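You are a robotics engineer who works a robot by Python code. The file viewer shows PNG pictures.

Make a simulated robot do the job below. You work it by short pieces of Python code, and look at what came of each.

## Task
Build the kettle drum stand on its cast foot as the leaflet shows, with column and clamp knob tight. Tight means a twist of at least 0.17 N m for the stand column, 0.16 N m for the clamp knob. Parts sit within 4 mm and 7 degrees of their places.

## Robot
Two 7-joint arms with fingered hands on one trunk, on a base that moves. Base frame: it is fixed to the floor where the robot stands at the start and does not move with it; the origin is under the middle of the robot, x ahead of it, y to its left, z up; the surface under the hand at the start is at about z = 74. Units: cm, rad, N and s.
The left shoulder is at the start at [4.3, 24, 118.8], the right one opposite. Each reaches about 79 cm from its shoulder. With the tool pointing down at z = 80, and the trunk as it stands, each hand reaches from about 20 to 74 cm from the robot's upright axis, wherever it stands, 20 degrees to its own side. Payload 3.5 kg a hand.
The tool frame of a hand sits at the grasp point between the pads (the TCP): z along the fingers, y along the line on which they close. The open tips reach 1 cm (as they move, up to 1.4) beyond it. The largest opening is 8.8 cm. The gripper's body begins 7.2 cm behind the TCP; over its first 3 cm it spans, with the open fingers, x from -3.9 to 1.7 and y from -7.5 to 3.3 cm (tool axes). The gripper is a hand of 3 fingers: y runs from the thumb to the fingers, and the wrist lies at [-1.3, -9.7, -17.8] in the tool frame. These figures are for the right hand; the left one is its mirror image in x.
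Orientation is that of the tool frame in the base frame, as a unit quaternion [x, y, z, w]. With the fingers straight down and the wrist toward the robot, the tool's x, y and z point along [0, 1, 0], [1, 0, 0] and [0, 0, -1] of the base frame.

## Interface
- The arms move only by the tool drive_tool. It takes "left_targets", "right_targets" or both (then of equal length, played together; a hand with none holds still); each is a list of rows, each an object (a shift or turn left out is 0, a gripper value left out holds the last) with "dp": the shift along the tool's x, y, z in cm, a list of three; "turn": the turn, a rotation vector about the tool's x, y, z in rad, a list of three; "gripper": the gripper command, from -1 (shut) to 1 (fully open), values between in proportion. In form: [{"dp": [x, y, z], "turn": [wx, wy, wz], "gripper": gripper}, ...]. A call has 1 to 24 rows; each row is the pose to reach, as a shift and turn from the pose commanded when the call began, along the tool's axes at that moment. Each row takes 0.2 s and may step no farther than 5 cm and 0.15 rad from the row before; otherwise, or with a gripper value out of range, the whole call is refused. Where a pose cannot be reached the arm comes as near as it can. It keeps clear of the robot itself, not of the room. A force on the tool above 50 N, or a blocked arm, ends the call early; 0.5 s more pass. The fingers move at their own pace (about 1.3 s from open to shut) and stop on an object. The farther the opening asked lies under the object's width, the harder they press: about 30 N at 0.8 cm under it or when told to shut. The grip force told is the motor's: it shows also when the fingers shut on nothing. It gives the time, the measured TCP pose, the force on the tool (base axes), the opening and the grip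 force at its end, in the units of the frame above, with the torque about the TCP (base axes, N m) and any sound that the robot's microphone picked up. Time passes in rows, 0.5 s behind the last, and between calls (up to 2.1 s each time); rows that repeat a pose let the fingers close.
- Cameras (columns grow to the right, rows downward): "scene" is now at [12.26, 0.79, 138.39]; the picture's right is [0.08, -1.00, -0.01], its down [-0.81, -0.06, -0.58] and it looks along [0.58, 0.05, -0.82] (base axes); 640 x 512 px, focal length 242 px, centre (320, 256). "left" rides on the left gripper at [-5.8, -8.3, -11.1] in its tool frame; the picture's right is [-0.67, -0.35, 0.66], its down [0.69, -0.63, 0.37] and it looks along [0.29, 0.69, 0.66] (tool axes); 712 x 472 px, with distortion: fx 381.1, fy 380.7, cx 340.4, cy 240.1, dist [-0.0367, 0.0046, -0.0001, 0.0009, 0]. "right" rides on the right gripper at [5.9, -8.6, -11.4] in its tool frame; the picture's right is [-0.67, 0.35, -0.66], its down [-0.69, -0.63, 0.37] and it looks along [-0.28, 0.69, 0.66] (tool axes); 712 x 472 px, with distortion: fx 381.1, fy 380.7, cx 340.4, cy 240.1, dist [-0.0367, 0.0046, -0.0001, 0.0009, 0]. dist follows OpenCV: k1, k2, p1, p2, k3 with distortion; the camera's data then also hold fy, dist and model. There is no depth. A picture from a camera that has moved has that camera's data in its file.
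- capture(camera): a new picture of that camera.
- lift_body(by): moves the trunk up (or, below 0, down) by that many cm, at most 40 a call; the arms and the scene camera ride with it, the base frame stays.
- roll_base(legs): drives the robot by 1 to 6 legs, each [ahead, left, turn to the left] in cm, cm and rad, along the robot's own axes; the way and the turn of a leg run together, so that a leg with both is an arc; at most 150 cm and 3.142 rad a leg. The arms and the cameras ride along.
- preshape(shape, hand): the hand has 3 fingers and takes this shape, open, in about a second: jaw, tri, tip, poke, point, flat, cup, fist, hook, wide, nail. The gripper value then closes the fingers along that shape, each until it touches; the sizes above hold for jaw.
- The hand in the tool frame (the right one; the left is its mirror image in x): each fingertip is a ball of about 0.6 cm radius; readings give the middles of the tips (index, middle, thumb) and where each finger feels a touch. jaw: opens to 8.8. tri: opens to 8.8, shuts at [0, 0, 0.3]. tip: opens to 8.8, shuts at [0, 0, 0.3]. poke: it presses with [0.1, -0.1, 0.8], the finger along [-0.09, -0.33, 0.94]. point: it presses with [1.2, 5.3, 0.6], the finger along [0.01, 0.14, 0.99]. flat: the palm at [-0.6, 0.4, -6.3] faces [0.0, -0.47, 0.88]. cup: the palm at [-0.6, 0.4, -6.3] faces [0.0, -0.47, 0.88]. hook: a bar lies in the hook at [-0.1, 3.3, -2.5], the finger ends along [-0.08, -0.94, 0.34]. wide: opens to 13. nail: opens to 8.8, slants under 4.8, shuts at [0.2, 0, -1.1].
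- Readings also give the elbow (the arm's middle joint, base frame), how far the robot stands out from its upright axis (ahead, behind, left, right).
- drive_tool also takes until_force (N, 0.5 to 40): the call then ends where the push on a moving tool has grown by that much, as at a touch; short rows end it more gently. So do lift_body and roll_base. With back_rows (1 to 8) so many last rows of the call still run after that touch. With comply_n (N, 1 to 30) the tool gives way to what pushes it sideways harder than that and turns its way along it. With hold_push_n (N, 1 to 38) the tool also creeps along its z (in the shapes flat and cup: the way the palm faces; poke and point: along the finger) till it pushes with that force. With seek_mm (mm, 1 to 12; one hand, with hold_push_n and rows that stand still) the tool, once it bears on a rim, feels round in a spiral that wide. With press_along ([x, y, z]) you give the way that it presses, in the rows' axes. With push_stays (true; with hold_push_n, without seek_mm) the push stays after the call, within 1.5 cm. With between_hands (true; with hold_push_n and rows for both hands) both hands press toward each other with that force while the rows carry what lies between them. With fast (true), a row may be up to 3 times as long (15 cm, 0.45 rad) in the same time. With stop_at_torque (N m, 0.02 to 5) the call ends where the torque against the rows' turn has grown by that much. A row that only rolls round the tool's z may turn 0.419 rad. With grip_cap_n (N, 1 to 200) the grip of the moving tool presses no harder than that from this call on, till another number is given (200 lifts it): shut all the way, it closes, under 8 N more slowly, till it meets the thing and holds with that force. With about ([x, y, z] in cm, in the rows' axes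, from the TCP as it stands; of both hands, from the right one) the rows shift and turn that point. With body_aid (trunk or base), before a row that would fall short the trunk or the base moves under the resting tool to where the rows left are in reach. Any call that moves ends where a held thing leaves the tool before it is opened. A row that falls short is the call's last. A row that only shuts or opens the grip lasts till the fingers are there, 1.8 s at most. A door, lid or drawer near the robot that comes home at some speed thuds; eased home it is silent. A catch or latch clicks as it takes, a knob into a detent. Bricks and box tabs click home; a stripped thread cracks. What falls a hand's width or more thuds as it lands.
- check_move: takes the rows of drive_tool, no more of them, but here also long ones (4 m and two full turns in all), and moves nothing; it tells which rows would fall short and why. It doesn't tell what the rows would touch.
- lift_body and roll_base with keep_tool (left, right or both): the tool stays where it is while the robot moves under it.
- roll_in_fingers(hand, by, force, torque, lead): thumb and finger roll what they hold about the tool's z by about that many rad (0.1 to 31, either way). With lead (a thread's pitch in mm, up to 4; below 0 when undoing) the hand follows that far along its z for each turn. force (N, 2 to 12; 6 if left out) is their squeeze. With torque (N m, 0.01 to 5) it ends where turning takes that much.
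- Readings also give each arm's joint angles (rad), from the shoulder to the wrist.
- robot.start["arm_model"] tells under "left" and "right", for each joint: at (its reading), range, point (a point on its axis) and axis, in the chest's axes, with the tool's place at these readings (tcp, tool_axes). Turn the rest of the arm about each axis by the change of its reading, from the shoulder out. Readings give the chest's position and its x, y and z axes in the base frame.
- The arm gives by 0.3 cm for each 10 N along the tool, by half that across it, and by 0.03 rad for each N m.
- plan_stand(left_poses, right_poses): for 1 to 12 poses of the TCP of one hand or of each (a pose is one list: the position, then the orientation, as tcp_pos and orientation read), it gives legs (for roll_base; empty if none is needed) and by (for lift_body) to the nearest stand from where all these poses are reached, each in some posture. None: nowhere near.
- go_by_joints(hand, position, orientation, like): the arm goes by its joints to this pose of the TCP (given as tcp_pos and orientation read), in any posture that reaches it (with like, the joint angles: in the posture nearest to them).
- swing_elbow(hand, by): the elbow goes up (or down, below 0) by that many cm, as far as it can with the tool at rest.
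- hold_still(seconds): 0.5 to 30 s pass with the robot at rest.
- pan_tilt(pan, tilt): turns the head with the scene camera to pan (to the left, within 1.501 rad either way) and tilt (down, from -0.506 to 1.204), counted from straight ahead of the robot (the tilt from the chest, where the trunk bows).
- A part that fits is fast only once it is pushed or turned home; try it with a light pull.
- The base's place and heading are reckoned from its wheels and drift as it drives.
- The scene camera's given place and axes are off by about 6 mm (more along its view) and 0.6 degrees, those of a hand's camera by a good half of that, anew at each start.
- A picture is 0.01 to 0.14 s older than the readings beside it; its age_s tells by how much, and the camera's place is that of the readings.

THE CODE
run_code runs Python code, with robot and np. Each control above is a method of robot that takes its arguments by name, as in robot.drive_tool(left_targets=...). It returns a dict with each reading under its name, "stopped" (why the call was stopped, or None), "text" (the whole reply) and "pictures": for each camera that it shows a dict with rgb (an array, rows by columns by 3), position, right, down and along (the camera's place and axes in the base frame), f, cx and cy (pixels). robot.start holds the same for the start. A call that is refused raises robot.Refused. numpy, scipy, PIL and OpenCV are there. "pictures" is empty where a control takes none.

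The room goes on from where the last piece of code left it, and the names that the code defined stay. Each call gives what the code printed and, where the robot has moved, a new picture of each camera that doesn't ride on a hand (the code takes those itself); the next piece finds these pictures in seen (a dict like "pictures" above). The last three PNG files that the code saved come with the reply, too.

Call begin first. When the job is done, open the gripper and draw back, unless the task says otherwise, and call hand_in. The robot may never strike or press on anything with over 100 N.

Request:
begin()

```text
The code runs in /workdir/runs/start0.
t: 0.0
left_tcp_pos: [43.95, 34.94, 97.37]
left_orientation: [0.707, 0.707, -0.001, 0.0]
left_contact_force: [0.3, -0.2, 0.9]
left_torque: [0.0, 0.02, 0.01]
left_opening: 8.76
left_gripper_force: 0.1
left_shape: jaw
left_fingertips: [[-0.46, 4.81, 0.2], [0.99, 5.05, 0.32], [-0.03, -5.02, 0.16]]
left_joint angles: [0.248, 0.99, 0.054, 2.187, 1.398, -1.822, 1.114]
left_elbow: [11.37, 48.99, 103.12]
right_tcp_pos: [55.24, -13.5, 103.01]
right_orientation: [0.707, 0.707, -0.001, -0.001]
right_contact_force: [0.0, 0.1, 0.1]
right_torque: [0.02, -0.04, 0.01]
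right_opening: 8.76
right_gripper_force: 0.1
right_shape: jaw
right_fingertips: [[0.49, 4.9, 0.16], [-0.9, 5.01, 0.26], [0.0, -4.96, 0.06]]
right_joint angles: [1.803, 1.012, -1.667, 1.84, -2.361, 1.253, -2.084]
right_elbow: [30.92, -38.18, 129.05]
trunk travel left (down, up): [-26.6, 18.8]
robot x, y, heading: [0.32, 0.19, -0.004]
stands out: [61.6, 23.0, 56.7, 45.5]
chest position: [0.1, 0.09, 119.01]
chest axes: [[0.9952, -0.0001, -0.0975], [0.0, 1.0, -0.0007], [0.0975, 0.0007, 0.9952]]
head pan, tilt: [0.086, 0.857]
at 0 s; pictures: scene
```

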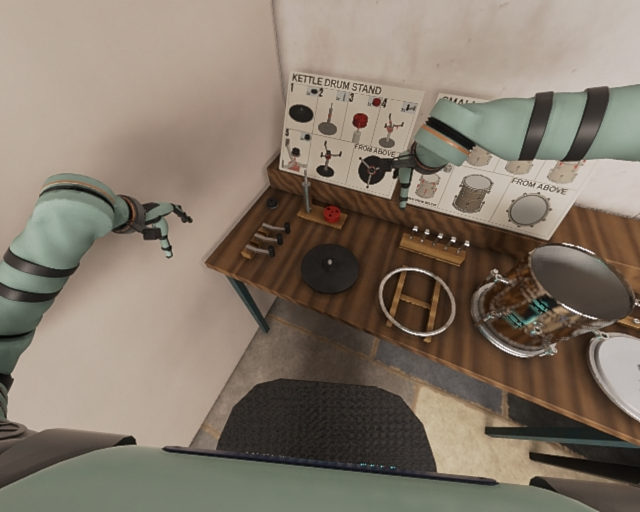

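```python
from PIL import Image
import cv2, json
print(robot.start.keys())
print(json.dumps(robot.start["arm_model"]))
def save(p,name,scale=1,crop=None):
    im=Image.fromarray(np.asarray(p['rgb']).astype(np.uint8))
    if crop: im=im.crop(crop)
    if scale!=1: im=im.resize((int(im.width*scale),int(im.height*scale)),Image.LANCZOS)
    im.save(name)
r=robot.capture(camera='scene'); print(r.keys()); 
ps=r['pictures']['scene']; print({k:v for k,v in ps.items() if k!='rgb'})
save(ps,'a.png',4,(230,60,480,310))
for c in ['left','right']:
    p=robot.capture(camera=c)['pictures'][c]; save(p,c+'.png'); print({k:v for k,v in p.items() if k!='rgb'})
```

```text
dict_keys(['stopped', 'text', 't', 'left_tcp_pos', 'left_orientation', 'left_contact_force', 'left_torque', 'left_opening', 'left_gripper_force', 'left_shape', 'left_fingertips', 'left_joint angles', 'left_elbow', 'right_tcp_pos', 'right_orientation', 'right_contact_force', 'right_torque', 'right_opening', 'right_gripper_force', 'right_shape', 'right_fingertips', 'right_joint angles', 'right_elbow', 'trunk travel left (down, up)', 'robot x, y, heading', 'stands out', 'chest position', 'chest axes', 'head pan, tilt', 'pictures', 'arm_model'])
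{"left": {"at": [0.24749, 0.98943, 0.05445, 2.18637, 1.39801, -1.8223, 1.113], "range": [[-1.15192, 2.96706], [-0.40143, 2.56563], [-2.56563, 2.56563], [0.03491, 2.51327], [-2.86234, 2.86234], [-2.86234, 2.86234], [-3.00197, 3.00197]], "point": [[3.68, 17.22, 0.11], [4.16, 23.94, 0.17], [5.88, 31.43, -4.57], [12.66, 48.79, -14.84], [20.87, 45.98, -10.74], [33.95, 36.0, -0.39], [37.67, 36.0, -4.44]], "axis": [[0.0008, -0.9551, -0.2962], [0.9689, -0.0725, 0.2365], [-0.1903, -0.8292, 0.5256], [0.2105, -0.5574, -0.8031], [-0.673, 0.5132, -0.5326], [-0.9101, -0.383, -0.1581], [-0.6772, -0.0006, 0.7358]], "slides": [false, false, false, false, false, false, false], "tcp": [45.33, 34.74, -17.14], "tool_axes": [[-0.0004, 1.0, 0.0004], [0.9952, 0.0004, 0.098], [0.098, 0.0004, -0.9952]]}, "right": {"at": [1.80293, 1.01194, -1.66749, 1.8401, -2.36178, 1.25227, -2.08427], "range": [[-1.15192, 2.96706], [-0.40143, 2.56563], [-2.56563, 2.56563], [0.03491, 2.51327], [-2.86234, 2.86234], [-2.86234, 2.86234], [-3.00197, 3.00197]], "point": [[3.68, -17.39, 0.09], [5.61, -23.4, 2.43], [12.26, -28.58, 5.69], [29.66, -38.52, 12.81], [36.2, -31.66, 11.33], [44.68, -14.9, 6.33], [48.41, -14.9, 2.29]], "axis": [[-0.0007, -0.9555, 0.2948], [0.2324, -0.2869, -0.9293], [0.7359, -0.5728, 0.3609], [-0.17, 0.3597, 0.9175], [0.436, 0.8624, -0.2574], [-0.2154, 0.4268, -0.8783], [0.6776, 0.0004, -0.7355]], "slides": [false, false, false, false, false, false, false], "tcp": [56.07, -13.62, -10.41], "tool_axes": [[0.0009, 1.0, 0.0014], [0.9951, -0.0011, 0.0985], [0.0985, 0.0013, -0.9951]]}}
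dict_keys(['stopped', 'text', 'taken', 'pictures'])
{'position': array([ 12.26,   0.79, 138.39]), 'right': array([ 0.0843, -0.9964, -0.0076]), 'down': array([-0.8129, -0.0644, -0.5789]), 'along': array([ 0.5763,  0.0549, -0.8154]), 'f': 242.4, 'cx': 320.0, 'cy': 256.0, 'age_s': 0.046}
{'position': array([ 35.54,  29.03, 108.37]), 'right': array([-0.3493, -0.6713, -0.6537]), 'down': array([-0.6312,  0.6842, -0.3653]), 'along': array([ 0.6925,  0.2851, -0.6628]), 'f': 381.1, 'cx': 340.4, 'cy': 240.1, 'fy': 380.7, 'dist': array([-0.0367,  0.0046, -0.0001,  0.0009,  0.    ]), 'model': 'radial', 'age_s': 0.035}
{'position': array([ 46.78,  -7.45, 114.39]), 'right': array([ 0.3487, -0.67  ,  0.6553]), 'down': array([-0.6315, -0.6846, -0.364 ]), 'along': array([ 0.6925, -0.2869, -0.6619]), 'f': 381.1, 'cx': 340.4, 'cy': 240.1, 'fy': 380.7, 'dist': array([-0.0367,  0.0046, -0.0001,  0.0009,  0.    ]), 'model': 'radial', 'age_s': 0.031}
at 0 s; pictures: a.png, left.png, right.png
```

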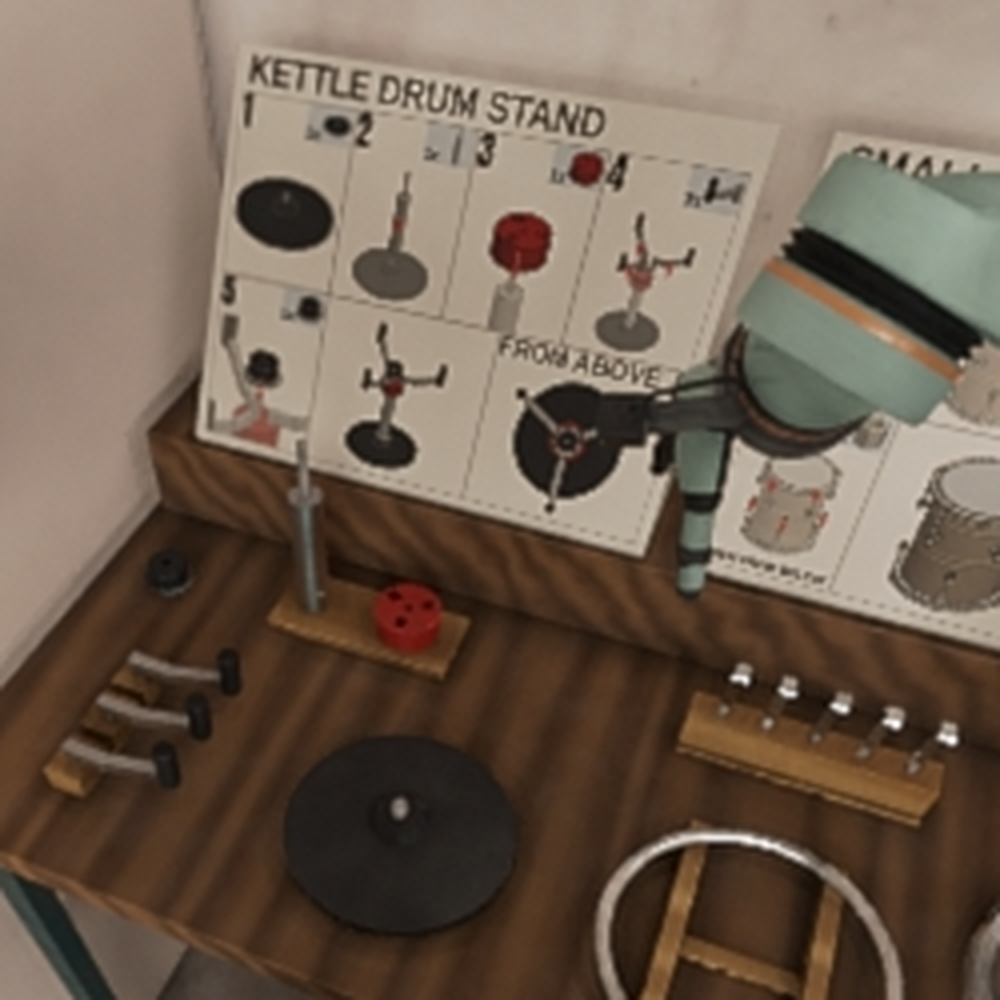

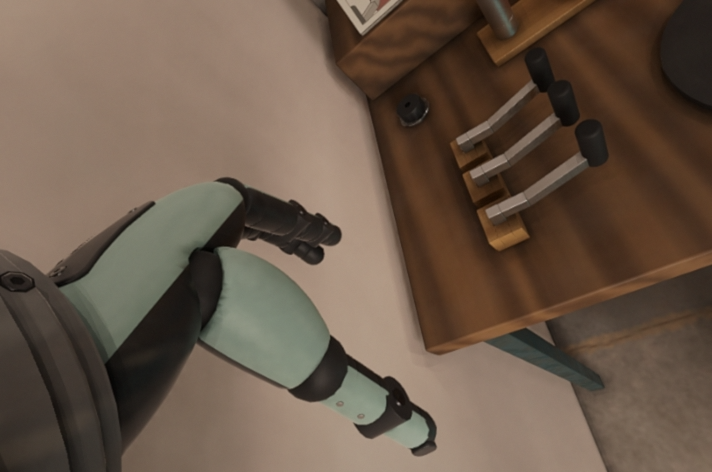

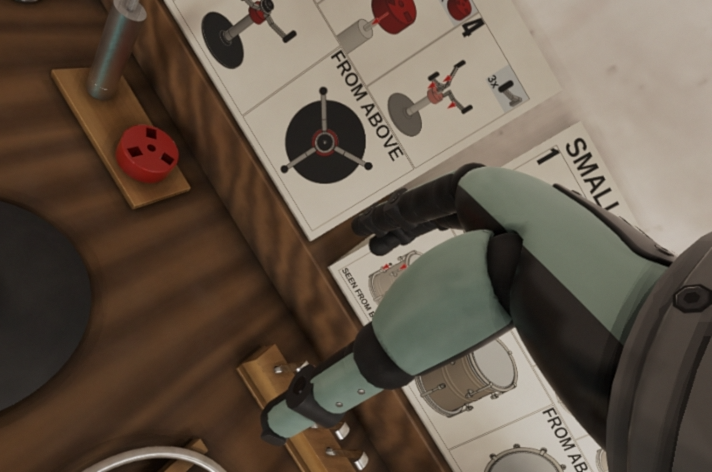

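```python
from scipy.spatial.transform import Rotation as Rot, Slerp
np.set_printoptions(precision=3,suppress=True,linewidth=160)
S=dict(robot.start)
def upd(r):
    for k,v in r.items():
        if k not in('pictures','text'): S[k]=v
    return r
def pose(h):
    return np.array(S[h+'_tcp_pos'],float), Rot.from_quat(S[h+'_orientation']).as_matrix()
def cap(c):
    return robot.capture(camera=c)['pictures'][c]
def KD(p):
    K=np.array([[p['f'],0,p['cx']],[0,p.get('fy',p['f']),p['cy']],[0,0,1.]])
    return K,np.array(p.get('dist',np.zeros(5)),float)
def ray(p,uv):
    K,D=KD(p)
    n=cv2.undistortPoints(np.array([[uv]],float),K,D)[0,0]
    d=n[0]*np.array(p['right'])+n[1]*np.array(p['down'])+np.array(p['along'])
    return np.array(p['position'],float),d/np.linalg.norm(d)
def onz(p,uv,z):
    o,d=ray(p,uv); return o+d*(z-o[2])/d[2]
def proj(p,X):
    X=np.atleast_2d(np.array(X,float))-p['position']
    Xc=np.stack([X@p['right'],X@p['down'],X@p['along']],1)
    K,D=KD(p)
    return cv2.projectPoints(Xc,np.zeros(3),np.zeros(3),K,D)[0].reshape(-1,2)
def tri(obs):
    A=np.zeros((3,3));b=np.zeros(3);rs=[]
    for p,uv in obs:
        o,d=ray(p,uv);M=np.eye(3)-np.outer(d,d);A+=M;b+=M@o;rs.append((o,M))
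    X=np.linalg.solve(A,b)
    return X,[round(float(np.linalg.norm(M@(X-o))),2) for o,M in rs]
P0={'scene':ps,'left':cap('left'),'right':cap('right')}
def sc(u,v): return (230+u/4,60+v/4)
for n,uv in dict(foot=(400,835),stud=(400,805),knob=(168,575),colbase=(312,608),hub=(408,630),arm1=(70,750),arm3=(135,660),tblcorner=(-100,815),backc=(160,505)).items():
    print(n,onz(ps,sc(*uv),74))
print(tri([(ps,sc(408,603)),(P0['right'],(148,148))]))
print(tri([(ps,sc(168,565)),(P0['left'],(411,104))]))
print(tri([(ps,(205,263)),(P0['left'],(428,348))]))
print(tri([(ps,sc(643,555)),(P0['right'],(309,240))]))
print(tri([(ps,sc(568,440)),(P0['right'],(324,142))]))
print(tri([(ps,sc(780,122)),(P0['right'],(560,92))]))
for uv in [(205,263),(400,340),(640,430)]: print(onz(ps,uv,74))
```

```text
foot [53.125  1.582 74.   ]
stud [55.964  1.754 74.   ]
knob [80.922 25.653 74.   ]
colbase [77.533 11.303 74.   ]
hub [75.383  2.196 74.   ]
arm1 [59.332 29.636 74.   ]
arm3 [69.781 26.417 74.   ]
tblcorner [51.835 41.547 74.   ]
backc [91.131 28.541 74.   ]
(array([73.931,  1.901, 78.213]), [0.56, 0.56])
(array([79.39 , 24.856, 75.733]), [0.73, 0.73])
(array([50.964, 40.556, 75.755]), [0.07, 0.07])
(array([ 71.924, -16.018,  87.217]), [0.21, 0.21])
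(array([ 93.839, -11.89 ,  81.442]), [0.36, 0.36])
(array([ 91.401, -22.543, 109.389]), [0.78, 0.78])
[52.116 41.65  74.   ]
[ 32.643 -17.939  74.   ]
[ 17.66 -67.01  74.  ]
at 0 s; pictures: none, as the robot has not moved
```

```python
def rows_to(h,wps,step=3.0,astep=0.12,grip=None,start=None):
    p0,R0=start if start is not None else pose(h)
    rows=[];pa,Ra=p0,R0
    for (pb,Rb) in wps:
        pb=np.array(pb,float); Rb=Ra if Rb is None else Rb
        rv=Rot.from_matrix(Ra.T@Rb).as_rotvec()
        n=max(1,int(np.ceil(max(np.linalg.norm(pb-pa)/step,np.linalg.norm(rv)/astep))))
        for i in range(1,n+1):
            t=i/n;p=pa+(pb-pa)*t;R=Ra@Rot.from_rotvec(rv*t).as_matrix()
            row={'dp':(R0.T@(p-p0)).tolist(),'turn':Rot.from_matrix(R0.T@R).as_rotvec().tolist()}
            if grip is not None: row['gripper']=grip
            rows.append(row)
        pa,Ra=pb,Rb
    return rows
def brief(h,r=None):
    print(h,'p',np.array(S[h+'_tcp_pos']),'F',S[h+'_contact_force'],'T',S[h+'_torque'],'open',S[h+'_opening'],'gf',S[h+'_gripper_force'],'stop',S.get('stopped'))
def drive(h,rows,**kw):
    r=upd(robot.drive_tool(**{h+'_targets':rows},**kw)); return r
def go(h,p=None,R=None,step=3.0,astep=0.12,grip=None,quiet=False,**kw):
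    p0,R0=pose(h)
    p=p0 if p is None else np.array(p,float); R=R0 if R is None else R
    for it in range(8):
        rows=rows_to(h,[(p,R)],step,astep,grip)
        r=drive(h,rows[:24],**kw)
        if len(rows)<=24 or r['stopped']: break
    p1,R1=pose(h)
    if not quiet or r['stopped']:
        brief(h); print('   err',p1-p,round(float(np.linalg.norm(Rot.from_matrix(R1.T@R).as_rotvec())),3))
    return r
def chk(h,wps):
    rows=[];p0,R0=pose(h)
    for p,R in wps:
        rows.append({'dp':(R0.T@(np.array(p)-p0)).tolist(),'turn':Rot.from_matrix(R0.T@R).as_rotvec().tolist()})
    r=robot.check_move(**{h+'_targets':rows}); print(r['text']); return r
RD=np.array([[0,1,0],[1,0,0],[0,0,-1.]]).T
def Rz(a): return Rot.from_euler('z',a,degrees=True).as_matrix()
def Rx(a): return Rot.from_euler('x',a,degrees=True).as_matrix()
def Ry(a): return Rot.from_euler('y',a,degrees=True).as_matrix()
tgt=([60,-6,106],Rz(10)@Ry(-15)@RD)
chk('right',[tgt])
r=go('right',*tgt)
print(r['text'])
p=cap('right');save(p,'right.png',1.5);P1=p
```

```text
every row is in reach
right fingertips at the last pose, as now bent (base frame): [[64.5, -4.7, 107.2], [64.9, -6.1, 107.2], [55.2, -6.9, 104.7]]
right p [ 59.87  -6.17 106.28] F [-0.8, -0.8, 0.4] T [0.0, -0.01, -0.02] open 8.77 gf 0.1 stop None
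   err [-0.13 -0.17  0.28] 0.005
t: 1.9
left_tcp_pos: [43.97, 34.93, 97.39]
left_orientation: [0.707, 0.707, -0.001, -0.001]
left_contact_force: [-0.4, 0.5, 0.0]
left_torque: [-0.01, 0.0, 0.0]
left_opening: 8.76
left_gripper_force: 0.0
left_shape: jaw
left_fingertips: [[-0.46, 4.81, 0.2], [0.99, 5.05, 0.32], [-0.03, -5.02, 0.16]]
left_joint angles: [0.25, 0.99, 0.054, 2.187, 1.4, -1.824, 1.115]
left_elbow: [11.47, 49.22, 103.09]
right_tcp_pos: [59.87, -6.17, 106.28]
right_orientation: [0.638, 0.759, 0.1, 0.086]
right_contact_force: [-0.8, -0.8, 0.4]
right_torque: [0.0, -0.01, -0.02]
right_opening: 8.77
right_gripper_force: 0.1
right_shape: jaw
right_fingertips: [[0.49, 4.9, 0.16], [-0.9, 5.01, 0.26], [0.0, -4.96, 0.06]]
right_joint angles: [1.806, 0.86, -1.63, 1.745, -2.609, 1.136, -1.986]
right_elbow: [32.96, -34.76, 128.02]
right joints allow a turn about the tool's z of: [2.269, -0.698]
trunk travel left (down, up): [-26.6, 18.8]
robot x, y, heading: [0.32, 0.19, -0.004]
stands out: [66.0, 23.0, 56.8, 41.3]
chest position: [0.11, 0.13, 119.01]
chest axes: [[0.9952, -0.0001, -0.0976], [0.0, 1.0, -0.001], [0.0976, 0.001, 0.9952]]
head pan, tilt: [0.086, 0.857]
at 2 s; pictures: scene, right.png
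```

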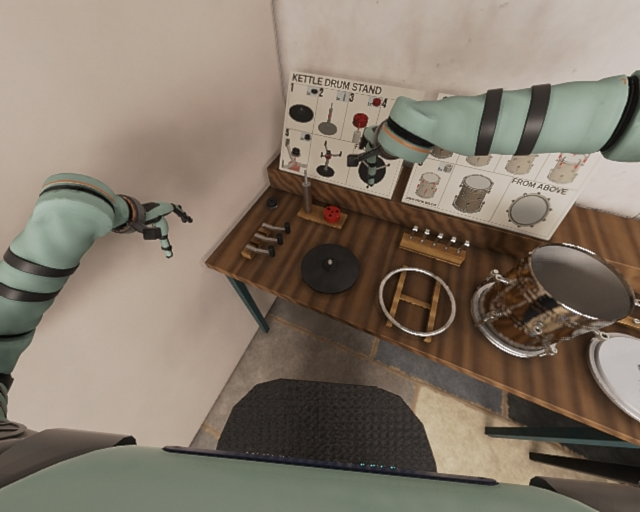

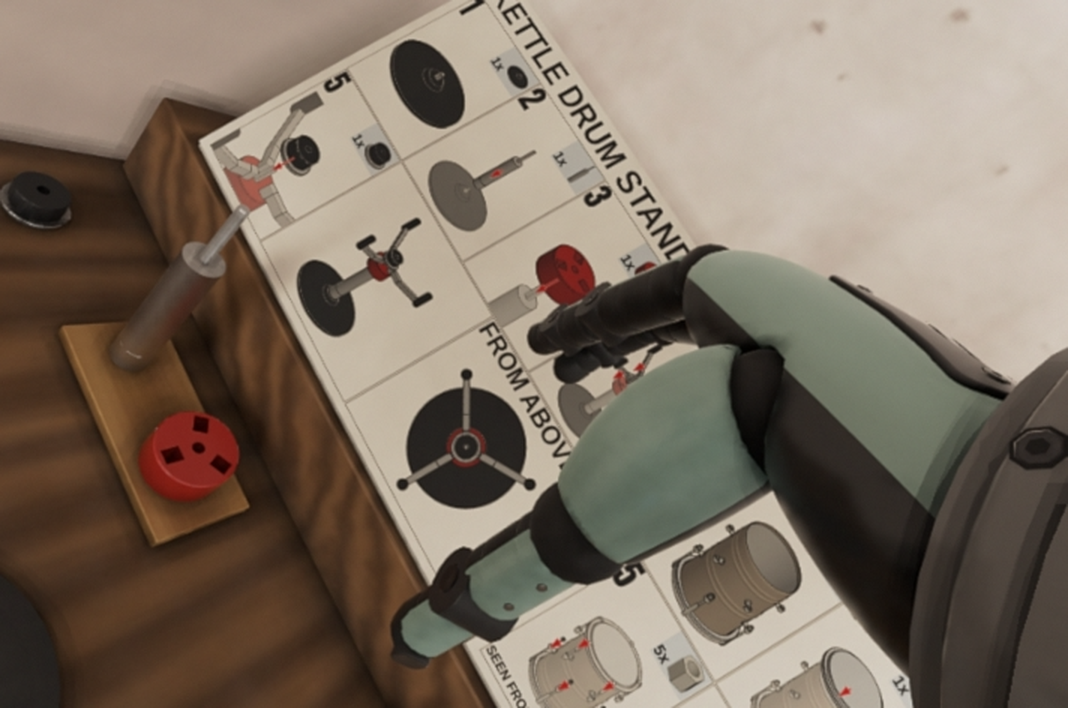

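```python
print('BL',tri([(ps,sc(195,437)),(P1,(200/1.5,143/1.5))]))
print('fromabove',tri([(P0['right'],(324,142)),(P1,(466/1.5,448/1.5))]))
print('rod top',tri([(ps,sc(302,442)),(P1,(243/1.5,210/1.5))]))
print('hub',tri([(ps,sc(408,603)),(P0['right'],(148,148)),(P1,(199/1.5,447/1.5))]))
print('knob',tri([(ps,sc(168,565)),(P0['left'],(411,104)),(P1,(43/1.5,190/1.5))]))
tgt=([68,-12,108],Rz(5)@Ry(-25)@RD)
chk('right',[tgt])
r=go('right',*tgt)
p=cap('right');P2=p
im=Image.fromarray(p['rgb']).resize((1424,944),Image.LANCZOS).rotate(55,expand=True,resample=Image.BICUBIC);im.save('right.png')
```

```text
BL (array([93.775, 24.448, 80.328]), [0.04, 0.04])
fromabove (array([ 81.336, -10.783,  89.873]), [0.01, 0.01])
rod top (array([79.884, 11.585, 90.035]), [0.18, 0.18])
hub (array([73.718,  1.742, 78.433]), [0.66, 0.46, 0.25])
knob (array([80.479, 24.978, 75.156]), [0.54, 0.99, 0.52])
every row is in reach
right fingertips at the last pose, as now bent (base frame): [[72.5, -11.0, 109.7], [72.7, -12.4, 109.7], [63.5, -12.3, 105.6]]
right p [ 67.94 -11.83 107.96] F [0.2, 0.3, -0.7] T [-0.02, 0.03, -0.01] open 8.77 gf 0.0 stop None
   err [-0.06  0.17 -0.04] 0.01
at 3 s; pictures: scene, right.png
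```

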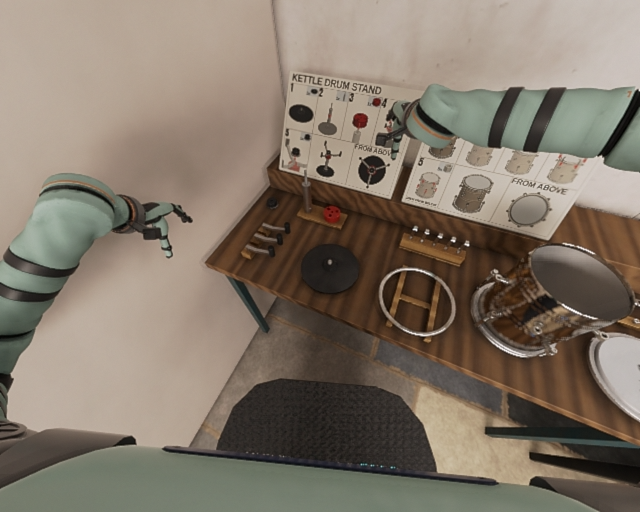

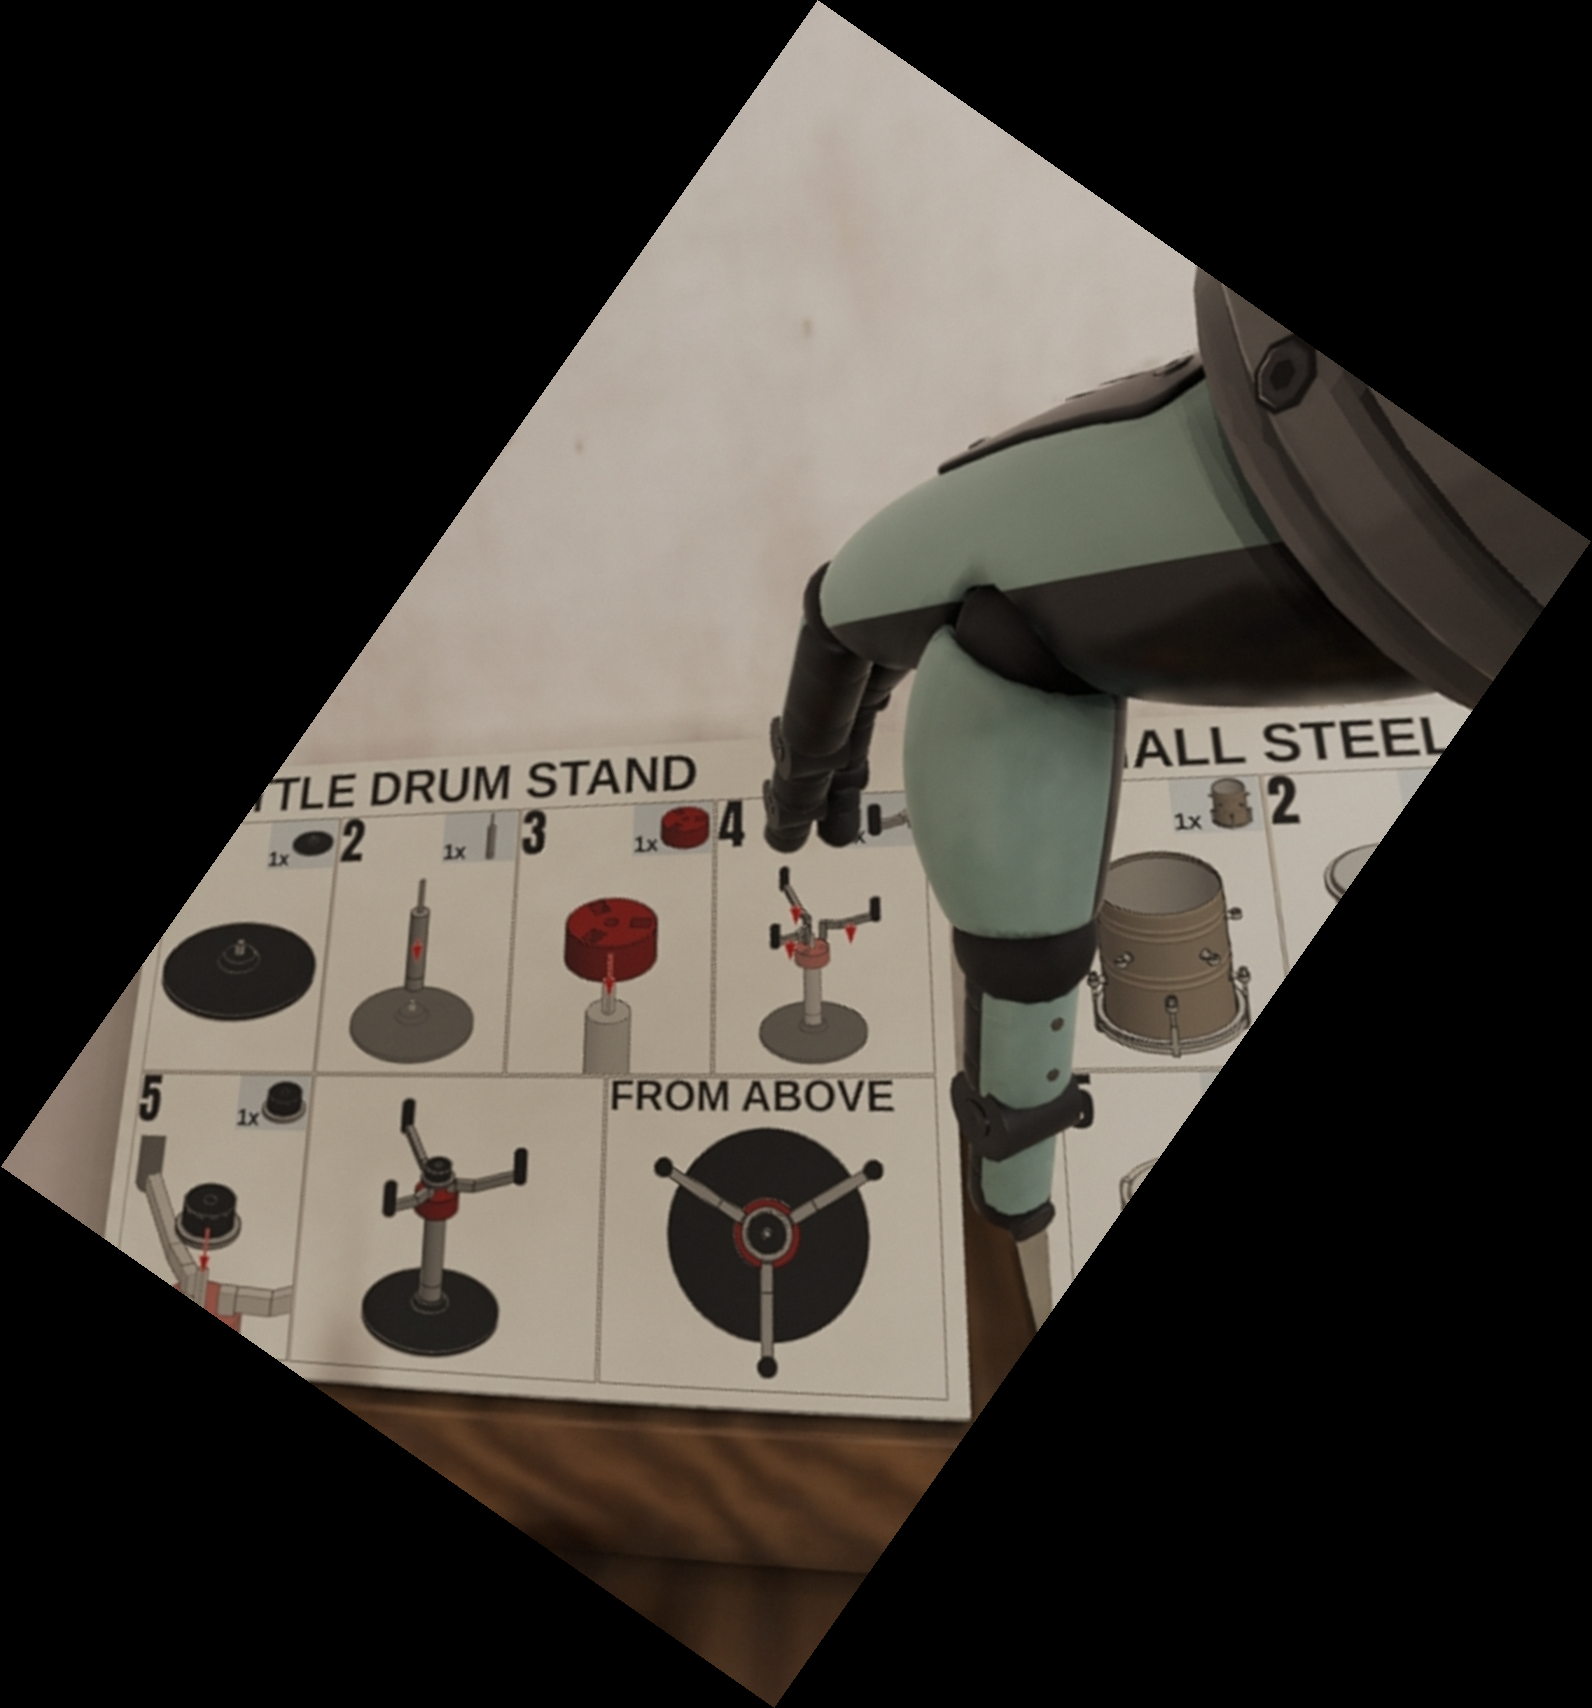

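```python
def uv_(X,a=-17.5):
    a=np.radians(a);return np.array([X[0]*np.cos(a)+X[1]*np.sin(a),-X[0]*np.sin(a)+X[1]*np.cos(a),X[2]])
for uv in [(258,340),(190,447)]: X=onz(ps,uv,0);print('wall',X,uv_(X))
for uv in [(548,330),(605,470)]: X=onz(P0['left'],uv,0);print('wallL',X,uv_(X))
for uv in [(428,348),(369,98),(711,252)]: X=onz(P0['left'],uv,74);print('edge',X,uv_(X))
for z in (20,30): print('base front',onz(ps,(300,380),z),onz(ps,(220,440),z),onz(ps,(435,460),z))
print('leg',onz(ps,(267,332),0),onz(ps,(487,432),0),onz(ps,(530,455),0))
r=go('right',[50,-16,104],RD)
r=upd(robot.pan_tilt(pan=0.9,tilt=0.8)); p=cap('scene'); save(p,'a.png',1.5); PW=p
r=upd(robot.pan_tilt(pan=-0.6,tilt=1.1)); p=cap('scene'); save(p,'b.png',1.5); PW2=p
r=upd(robot.pan_tilt(pan=0.1,tilt=0.9))
```

```text
wall [49.522 40.017 -0.   ] [35.197 53.056 -0.   ]
wall [ 0.311 59.59   0.   ] [-17.622  56.925   0.   ]
wallL [69.631 36.724  0.   ] [55.366 55.963  0.   ]
wallL [39.621 47.512  0.   ] [23.5   57.227  0.   ]
edge [51.727 41.202 74.   ] [36.943 54.849 74.   ]
edge [89.517 27.708 74.   ] [77.042 53.344 74.   ]
edge [43.865 19.584 74.   ] [35.946 31.868 74.   ]
base front [28.619 11.891 20.   ] [ 5.116 40.238 20.   ] [  6.112 -41.992  20.   ]
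base front [27.237 10.953 30.   ] [ 5.72  36.906 30.   ] [  6.631 -38.378  30.   ]
leg [54.392 35.91   0.   ] [ 17.184 -74.856   0.   ] [ 10.337 -91.082   0.   ]
right p [ 50.13 -16.11 103.9 ] F [-0.3, -0.4, -0.1] T [-0.04, 0.03, -0.03] open 8.77 gf 0.0 stop None
   err [ 0.13 -0.11 -0.1 ] 0.012
at 10 s; pictures: scene, a.png, b.png
```

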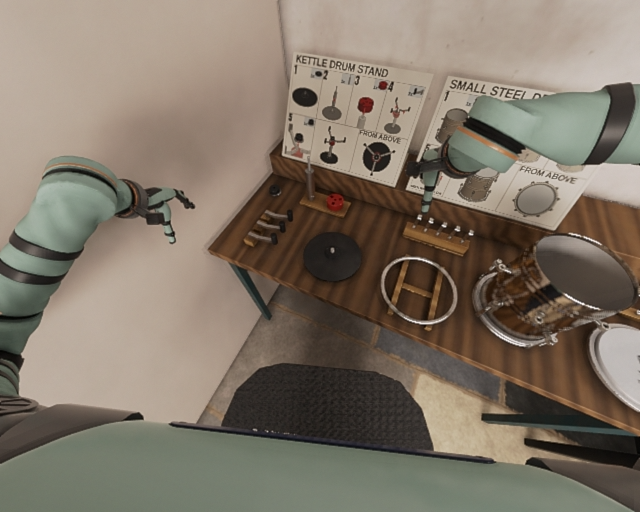

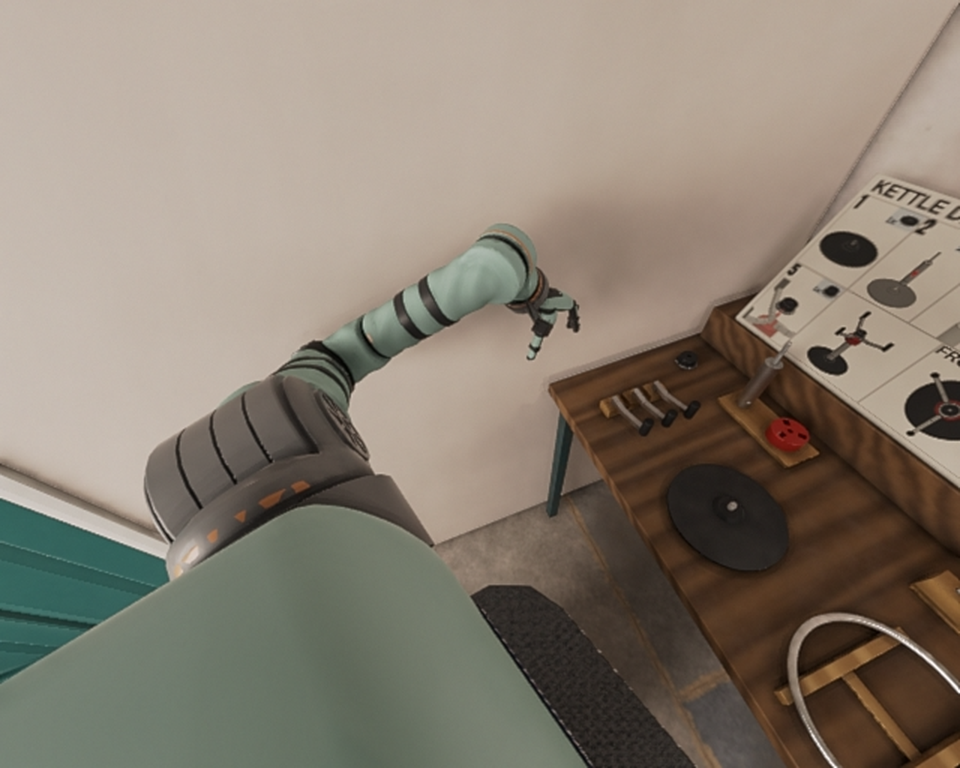

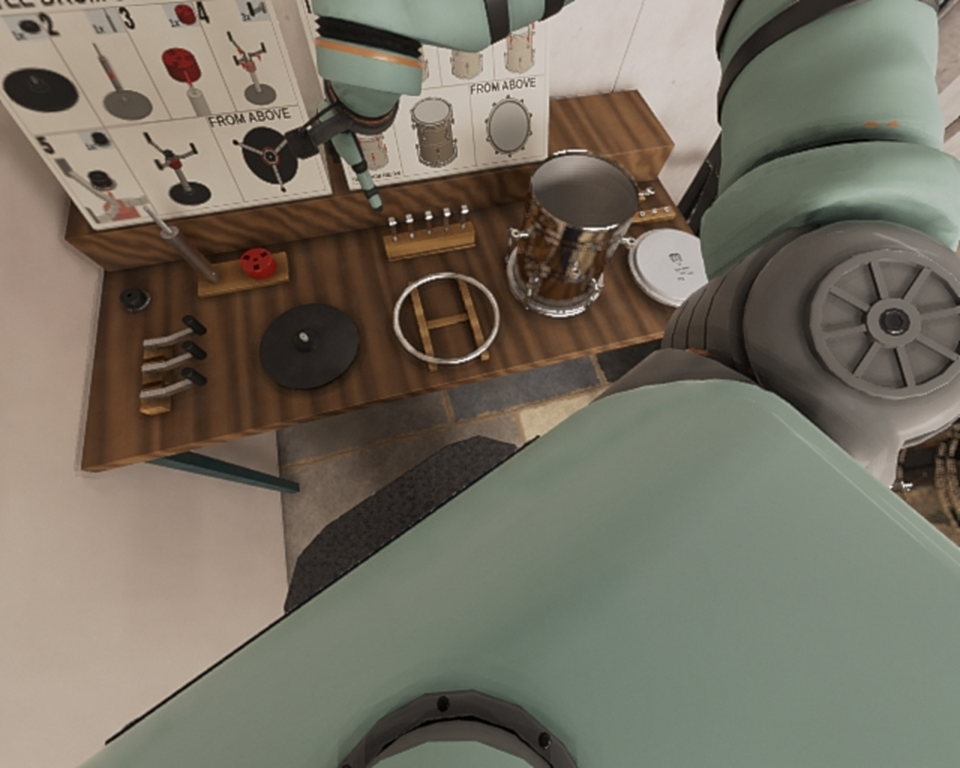

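```python
AM=robot.start['arm_model']
def uv_(X,a=-20):
    a=np.radians(a);return np.array([X[0]*np.cos(a)+X[1]*np.sin(a),-X[0]*np.sin(a)+X[1]*np.cos(a),X[2]])
def xy_(U): return uv_(U,20)
def chest(): return np.array(S['chest position'],float),np.array(S['chest axes'],float).T
def fk(h,q,ch=None):
    m=AM[h];R=np.eye(3);t=np.zeros(3);pts=[];axs=[]
    for i in range(7):
        a=R@np.array(m['axis'][i]);p=R@np.array(m['point'][i])+t
        pts.append(p);axs.append(a)
        Ri=Rot.from_rotvec(a*(q[i]-m['at'][i])).as_matrix()
        R=Ri@R;t=Ri@(t-p)+p
    c,C=ch if ch is not None else chest()
    return C@(R@np.array(m['tcp'])+t)+c, C@R@np.array(m['tool_axes']).T, np.array(pts)@C.T+c, np.array(axs)@C.T
for h in('left','right'):
    p,R,pts,_=fk(h,S[h+'_joint angles']);print(p,S[h+'_tcp_pos'],pts[3],S[h+'_elbow'])
tgt=([40,-22,108],Rz(-100)@RD)
chk('right',[tgt])
```

```text
[43.588 34.748 97.603] [43.79, 34.83, 97.3] [ 11.309  48.815 103.145] [11.46, 48.47, 102.91]
[ 49.823 -16.175 104.155] [50.15, -16.11, 103.94] [ 27.937 -41.989 130.274] [27.96, -41.7, 130.28]
every row is in reach
right fingertips at the last pose, as now bent (base frame): [[39.6, -26.8, 107.6], [38.2, -26.6, 107.5], [40.8, -16.9, 107.8]]
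at 10 s; pictures: scene
```

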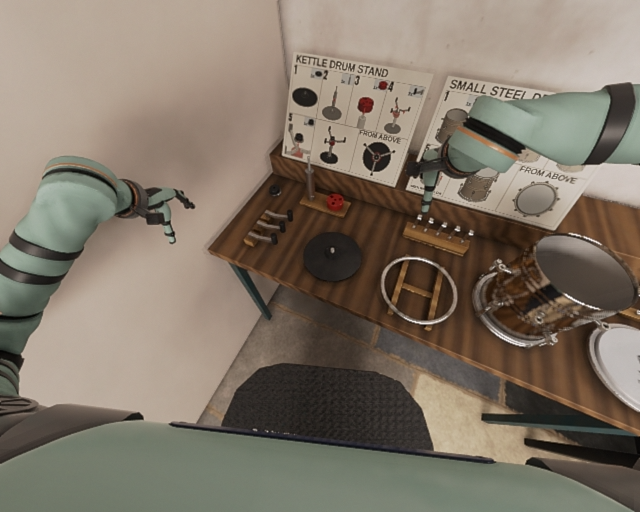

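```python
print(S['left_joint angles'],S['left_contact_force'],S['chest position'],S['chest axes'])
r=upd(robot.swing_elbow(hand='left',by=-8)); print(r['text'])
print(uv_(S['left_elbow']))
r=go('right',*tgt)
p=cap('right');save(p,'right.png',1.5);PB=p;print(S['right_elbow'],S['left_elbow'])
```

```text
[0.248, 0.99, 0.052, 2.185, 1.398, -1.822, 1.114] [0.1, 0.5, 0.1] [0.14, 0.03, 119.16] [[0.9953, -0.0001, -0.0973], [0.0, 1.0, -0.0005], [0.0973, 0.0005, 0.9953]]
t: 11.1
left_tcp_pos: [43.8, 34.79, 97.31]
left_orientation: [0.707, 0.707, -0.003, 0.001]
left_contact_force: [0.0, -0.6, 0.4]
left_torque: [0.02, -0.03, 0.06]
left_opening: 8.76
left_gripper_force: 0.0
left_shape: jaw
left_fingertips: [[-0.46, 4.81, 0.2], [0.99, 5.05, 0.32], [-0.03, -5.02, 0.16]]
left_joint angles: [0.312, 0.593, 0.258, 2.189, 1.405, -2.232, 1.021]
left_elbow: [13.78, 40.6, 95.4]
right_tcp_pos: [50.18, -16.16, 103.92]
right_orientation: [0.709, 0.705, 0.0, 0.004]
right_contact_force: [0.4, 0.5, 1.1]
right_torque: [-0.02, 0.0, -0.02]
right_opening: 8.77
right_gripper_force: 0.0
right_shape: jaw
right_fingertips: [[0.49, 4.9, 0.16], [-0.9, 5.01, 0.26], [0.0, -4.96, 0.06]]
right_joint angles: [1.829, 1.168, -1.681, 2.087, -2.428, 1.314, -2.014]
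right_elbow: [27.96, -41.7, 130.28]
trunk travel left (down, up): [-26.6, 18.8]
robot x, y, heading: [0.32, 0.19, -0.004]
stands out: [56.5, 23.0, 47.7, 49.2]
chest position: [0.2, -0.02, 119.13]
chest axes: [[0.9952, 0.0001, -0.0978], [-0.0001, 1.0, 0.0001], [0.0978, -0.0001, 0.9952]]
head pan, tilt: [0.099, 0.901]
[-0.937 42.865 95.4  ]
right p [ 40.03 -21.86 108.07] F [0.3, 0.3, 0.2] T [0.01, 0.01, 0.01] open 8.77 gf 0.0 stop None
   err [0.03 0.14 0.07] 0.007
[29.15, -37.59, 134.08] [13.85, 40.7, 95.54]
at 14 s; pictures: scene, right.png
```

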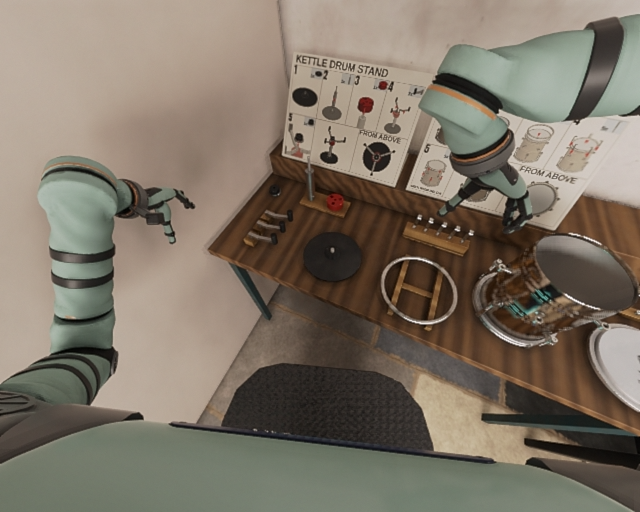

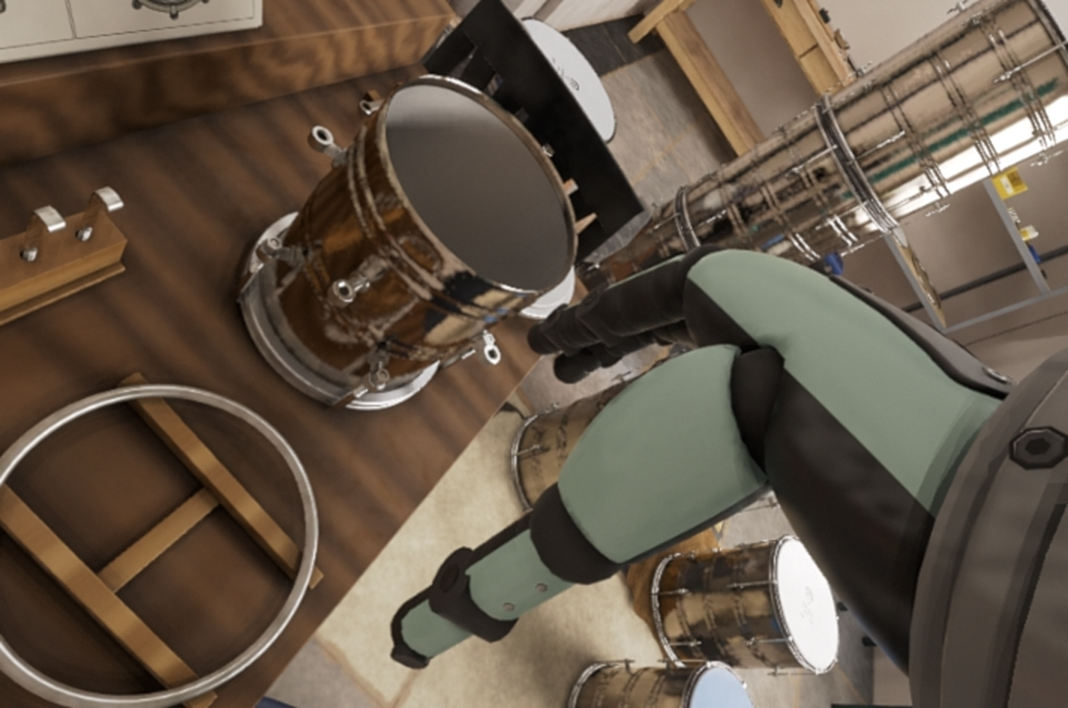

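```python
tgt=([34,-14,104],Rx(50)@Rz(-110)@RD)
chk('right',[tgt])
r=go('right',*tgt)
p=cap('right');save(p,'right.png',1.5);PB=p;print(S['right_elbow'],S['left_elbow'],p['along'],p['position'])
```

```text
every row is in reach
right fingertips at the last pose, as now bent (base frame): [[32.7, -16.9, 100.0], [31.3, -16.6, 100.2], [35.6, -10.9, 107.3]]
right p [ 33.92 -13.94 103.7 ] F [0.2, 0.3, -0.3] T [0.04, 0.0, 0.04] open 8.77 gf 0.0 stop None
   err [-0.08  0.06 -0.3 ] 0.006
[24.12, -47.7, 121.87] [14.12, 40.83, 95.4] [-0.509  0.144 -0.849] [ 42.45 -18.83 115.58]
at 17 s; pictures: scene, right.png
```

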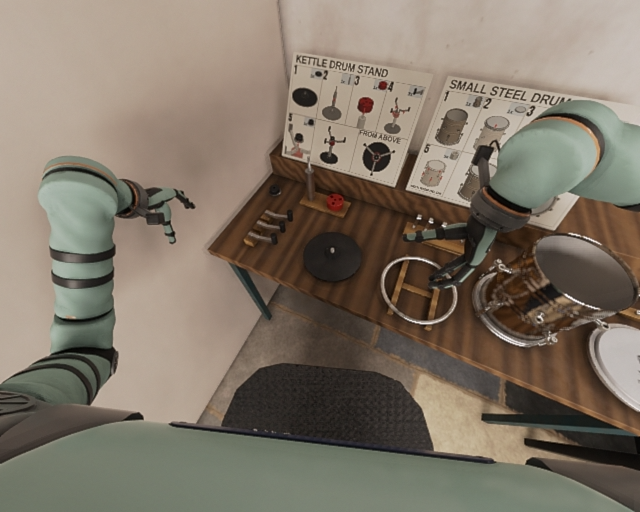

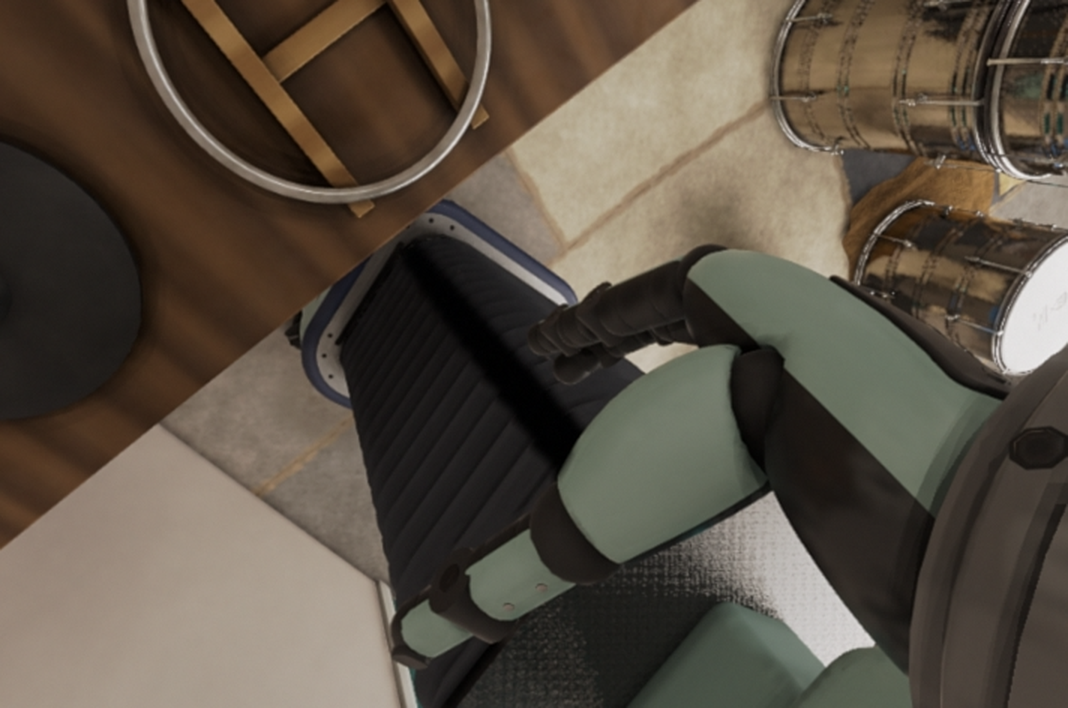

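```python
for z in (60,70,80,85,90,95,100):
    print(z,onz(ps,(281,378),z),onz(ps,(380,387),z),onz(ps,(235,405),z),onz(ps,(425,425),z),'|',onz(PB,(503/1.5,642/1.5),z),onz(PB,(690/1.5,535/1.5),z),onz(PB,(765/1.5,497/1.5),z))
for z in (10,20,25,30): print(z,onz(PB,(445/1.5,202/1.5),z),onz(PB,(305/1.5,370/1.5),z),onz(PB,(575/1.5,300/1.5),z))
print([uv_(onz(PB,(u/1.5,v/1.5),74)) for u,v in [(0,547),(350,272),(695,2)]])
print([uv_(onz(PB,(u/1.5,v/1.5),0)) for u,v in [(162,426),(378,582)]])
```

```text
60 [23.152 13.752 60.   ] [ 23.209 -14.923  60.   ] [15.417 25.255 60.   ] [ 15.214 -26.249  60.   ] | [-18.141  28.179  60.   ] [-36.736   0.421  60.   ] [-45.937 -11.012  60.   ]
70 [21.762 12.098 70.   ] [ 21.812 -12.919  70.   ] [15.014 22.134 70.   ] [ 14.838 -22.8    70.   ] | [-7.24  19.721 70.   ] [-22.489  -3.043  70.   ] [-30.034 -12.418  70.   ]
80 [20.373 10.445 80.   ] [ 20.416 -10.914  80.   ] [14.611 19.013 80.   ] [ 14.461 -19.351  80.   ] | [ 3.662 11.263 80.   ] [-8.242 -6.507 80.   ] [-14.132 -13.825  80.   ]
85 [19.678  9.618 85.   ] [19.717 -9.912 85.   ] [14.41  17.453 85.   ] [ 14.272 -17.626  85.   ] | [ 9.113  7.034 85.   ] [-1.118 -8.238 85.   ] [ -6.18  -14.528  85.   ]
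90 [18.983  8.791 90.   ] [19.019 -8.91  90.   ] [14.209 15.892 90.   ] [ 14.084 -15.901  90.   ] | [14.564  2.805 90.   ] [ 6.006 -9.97  90.   ] [  1.771 -15.232  90.   ]
95 [18.289  7.964 95.   ] [18.32  -7.908 95.   ] [14.007 14.332 95.   ] [ 13.895 -14.177  95.   ] | [20.014 -1.424 95.   ] [ 13.129 -11.702  95.   ] [  9.722 -15.935  95.   ]
100 [ 17.594   7.138 100.   ] [ 17.622  -6.905 100.   ] [ 13.806  12.771 100.   ] [ 13.707 -12.452 100.   ] | [ 25.465  -5.652 100.   ] [ 20.253 -13.434 100.   ] [ 17.674 -16.638 100.   ]
10 [ 10.436 -20.457  10.   ] [15.453 20.856 10.   ] [-25.443 -19.536  10.   ]
20 [ 13.468 -20.303  20.   ] [18.01  17.097 20.   ] [-19.013 -19.469  20.   ]
25 [ 14.984 -20.225  25.   ] [19.288 15.217 25.   ] [-15.798 -19.435  25.   ]
30 [ 16.5   -20.148  30.   ] [20.567 13.338 30.   ] [-12.582 -19.402  30.   ]
[array([34.588, 32.829, 74.   ]), array([34.818,  0.493, 74.   ]), array([ 35.529, -32.161,  74.   ])]
[array([12.813, 56.04 ,  0.   ]), array([-54.71 ,  54.325,   0.   ])]
at 17 s; pictures: none, as the robot has not moved
```

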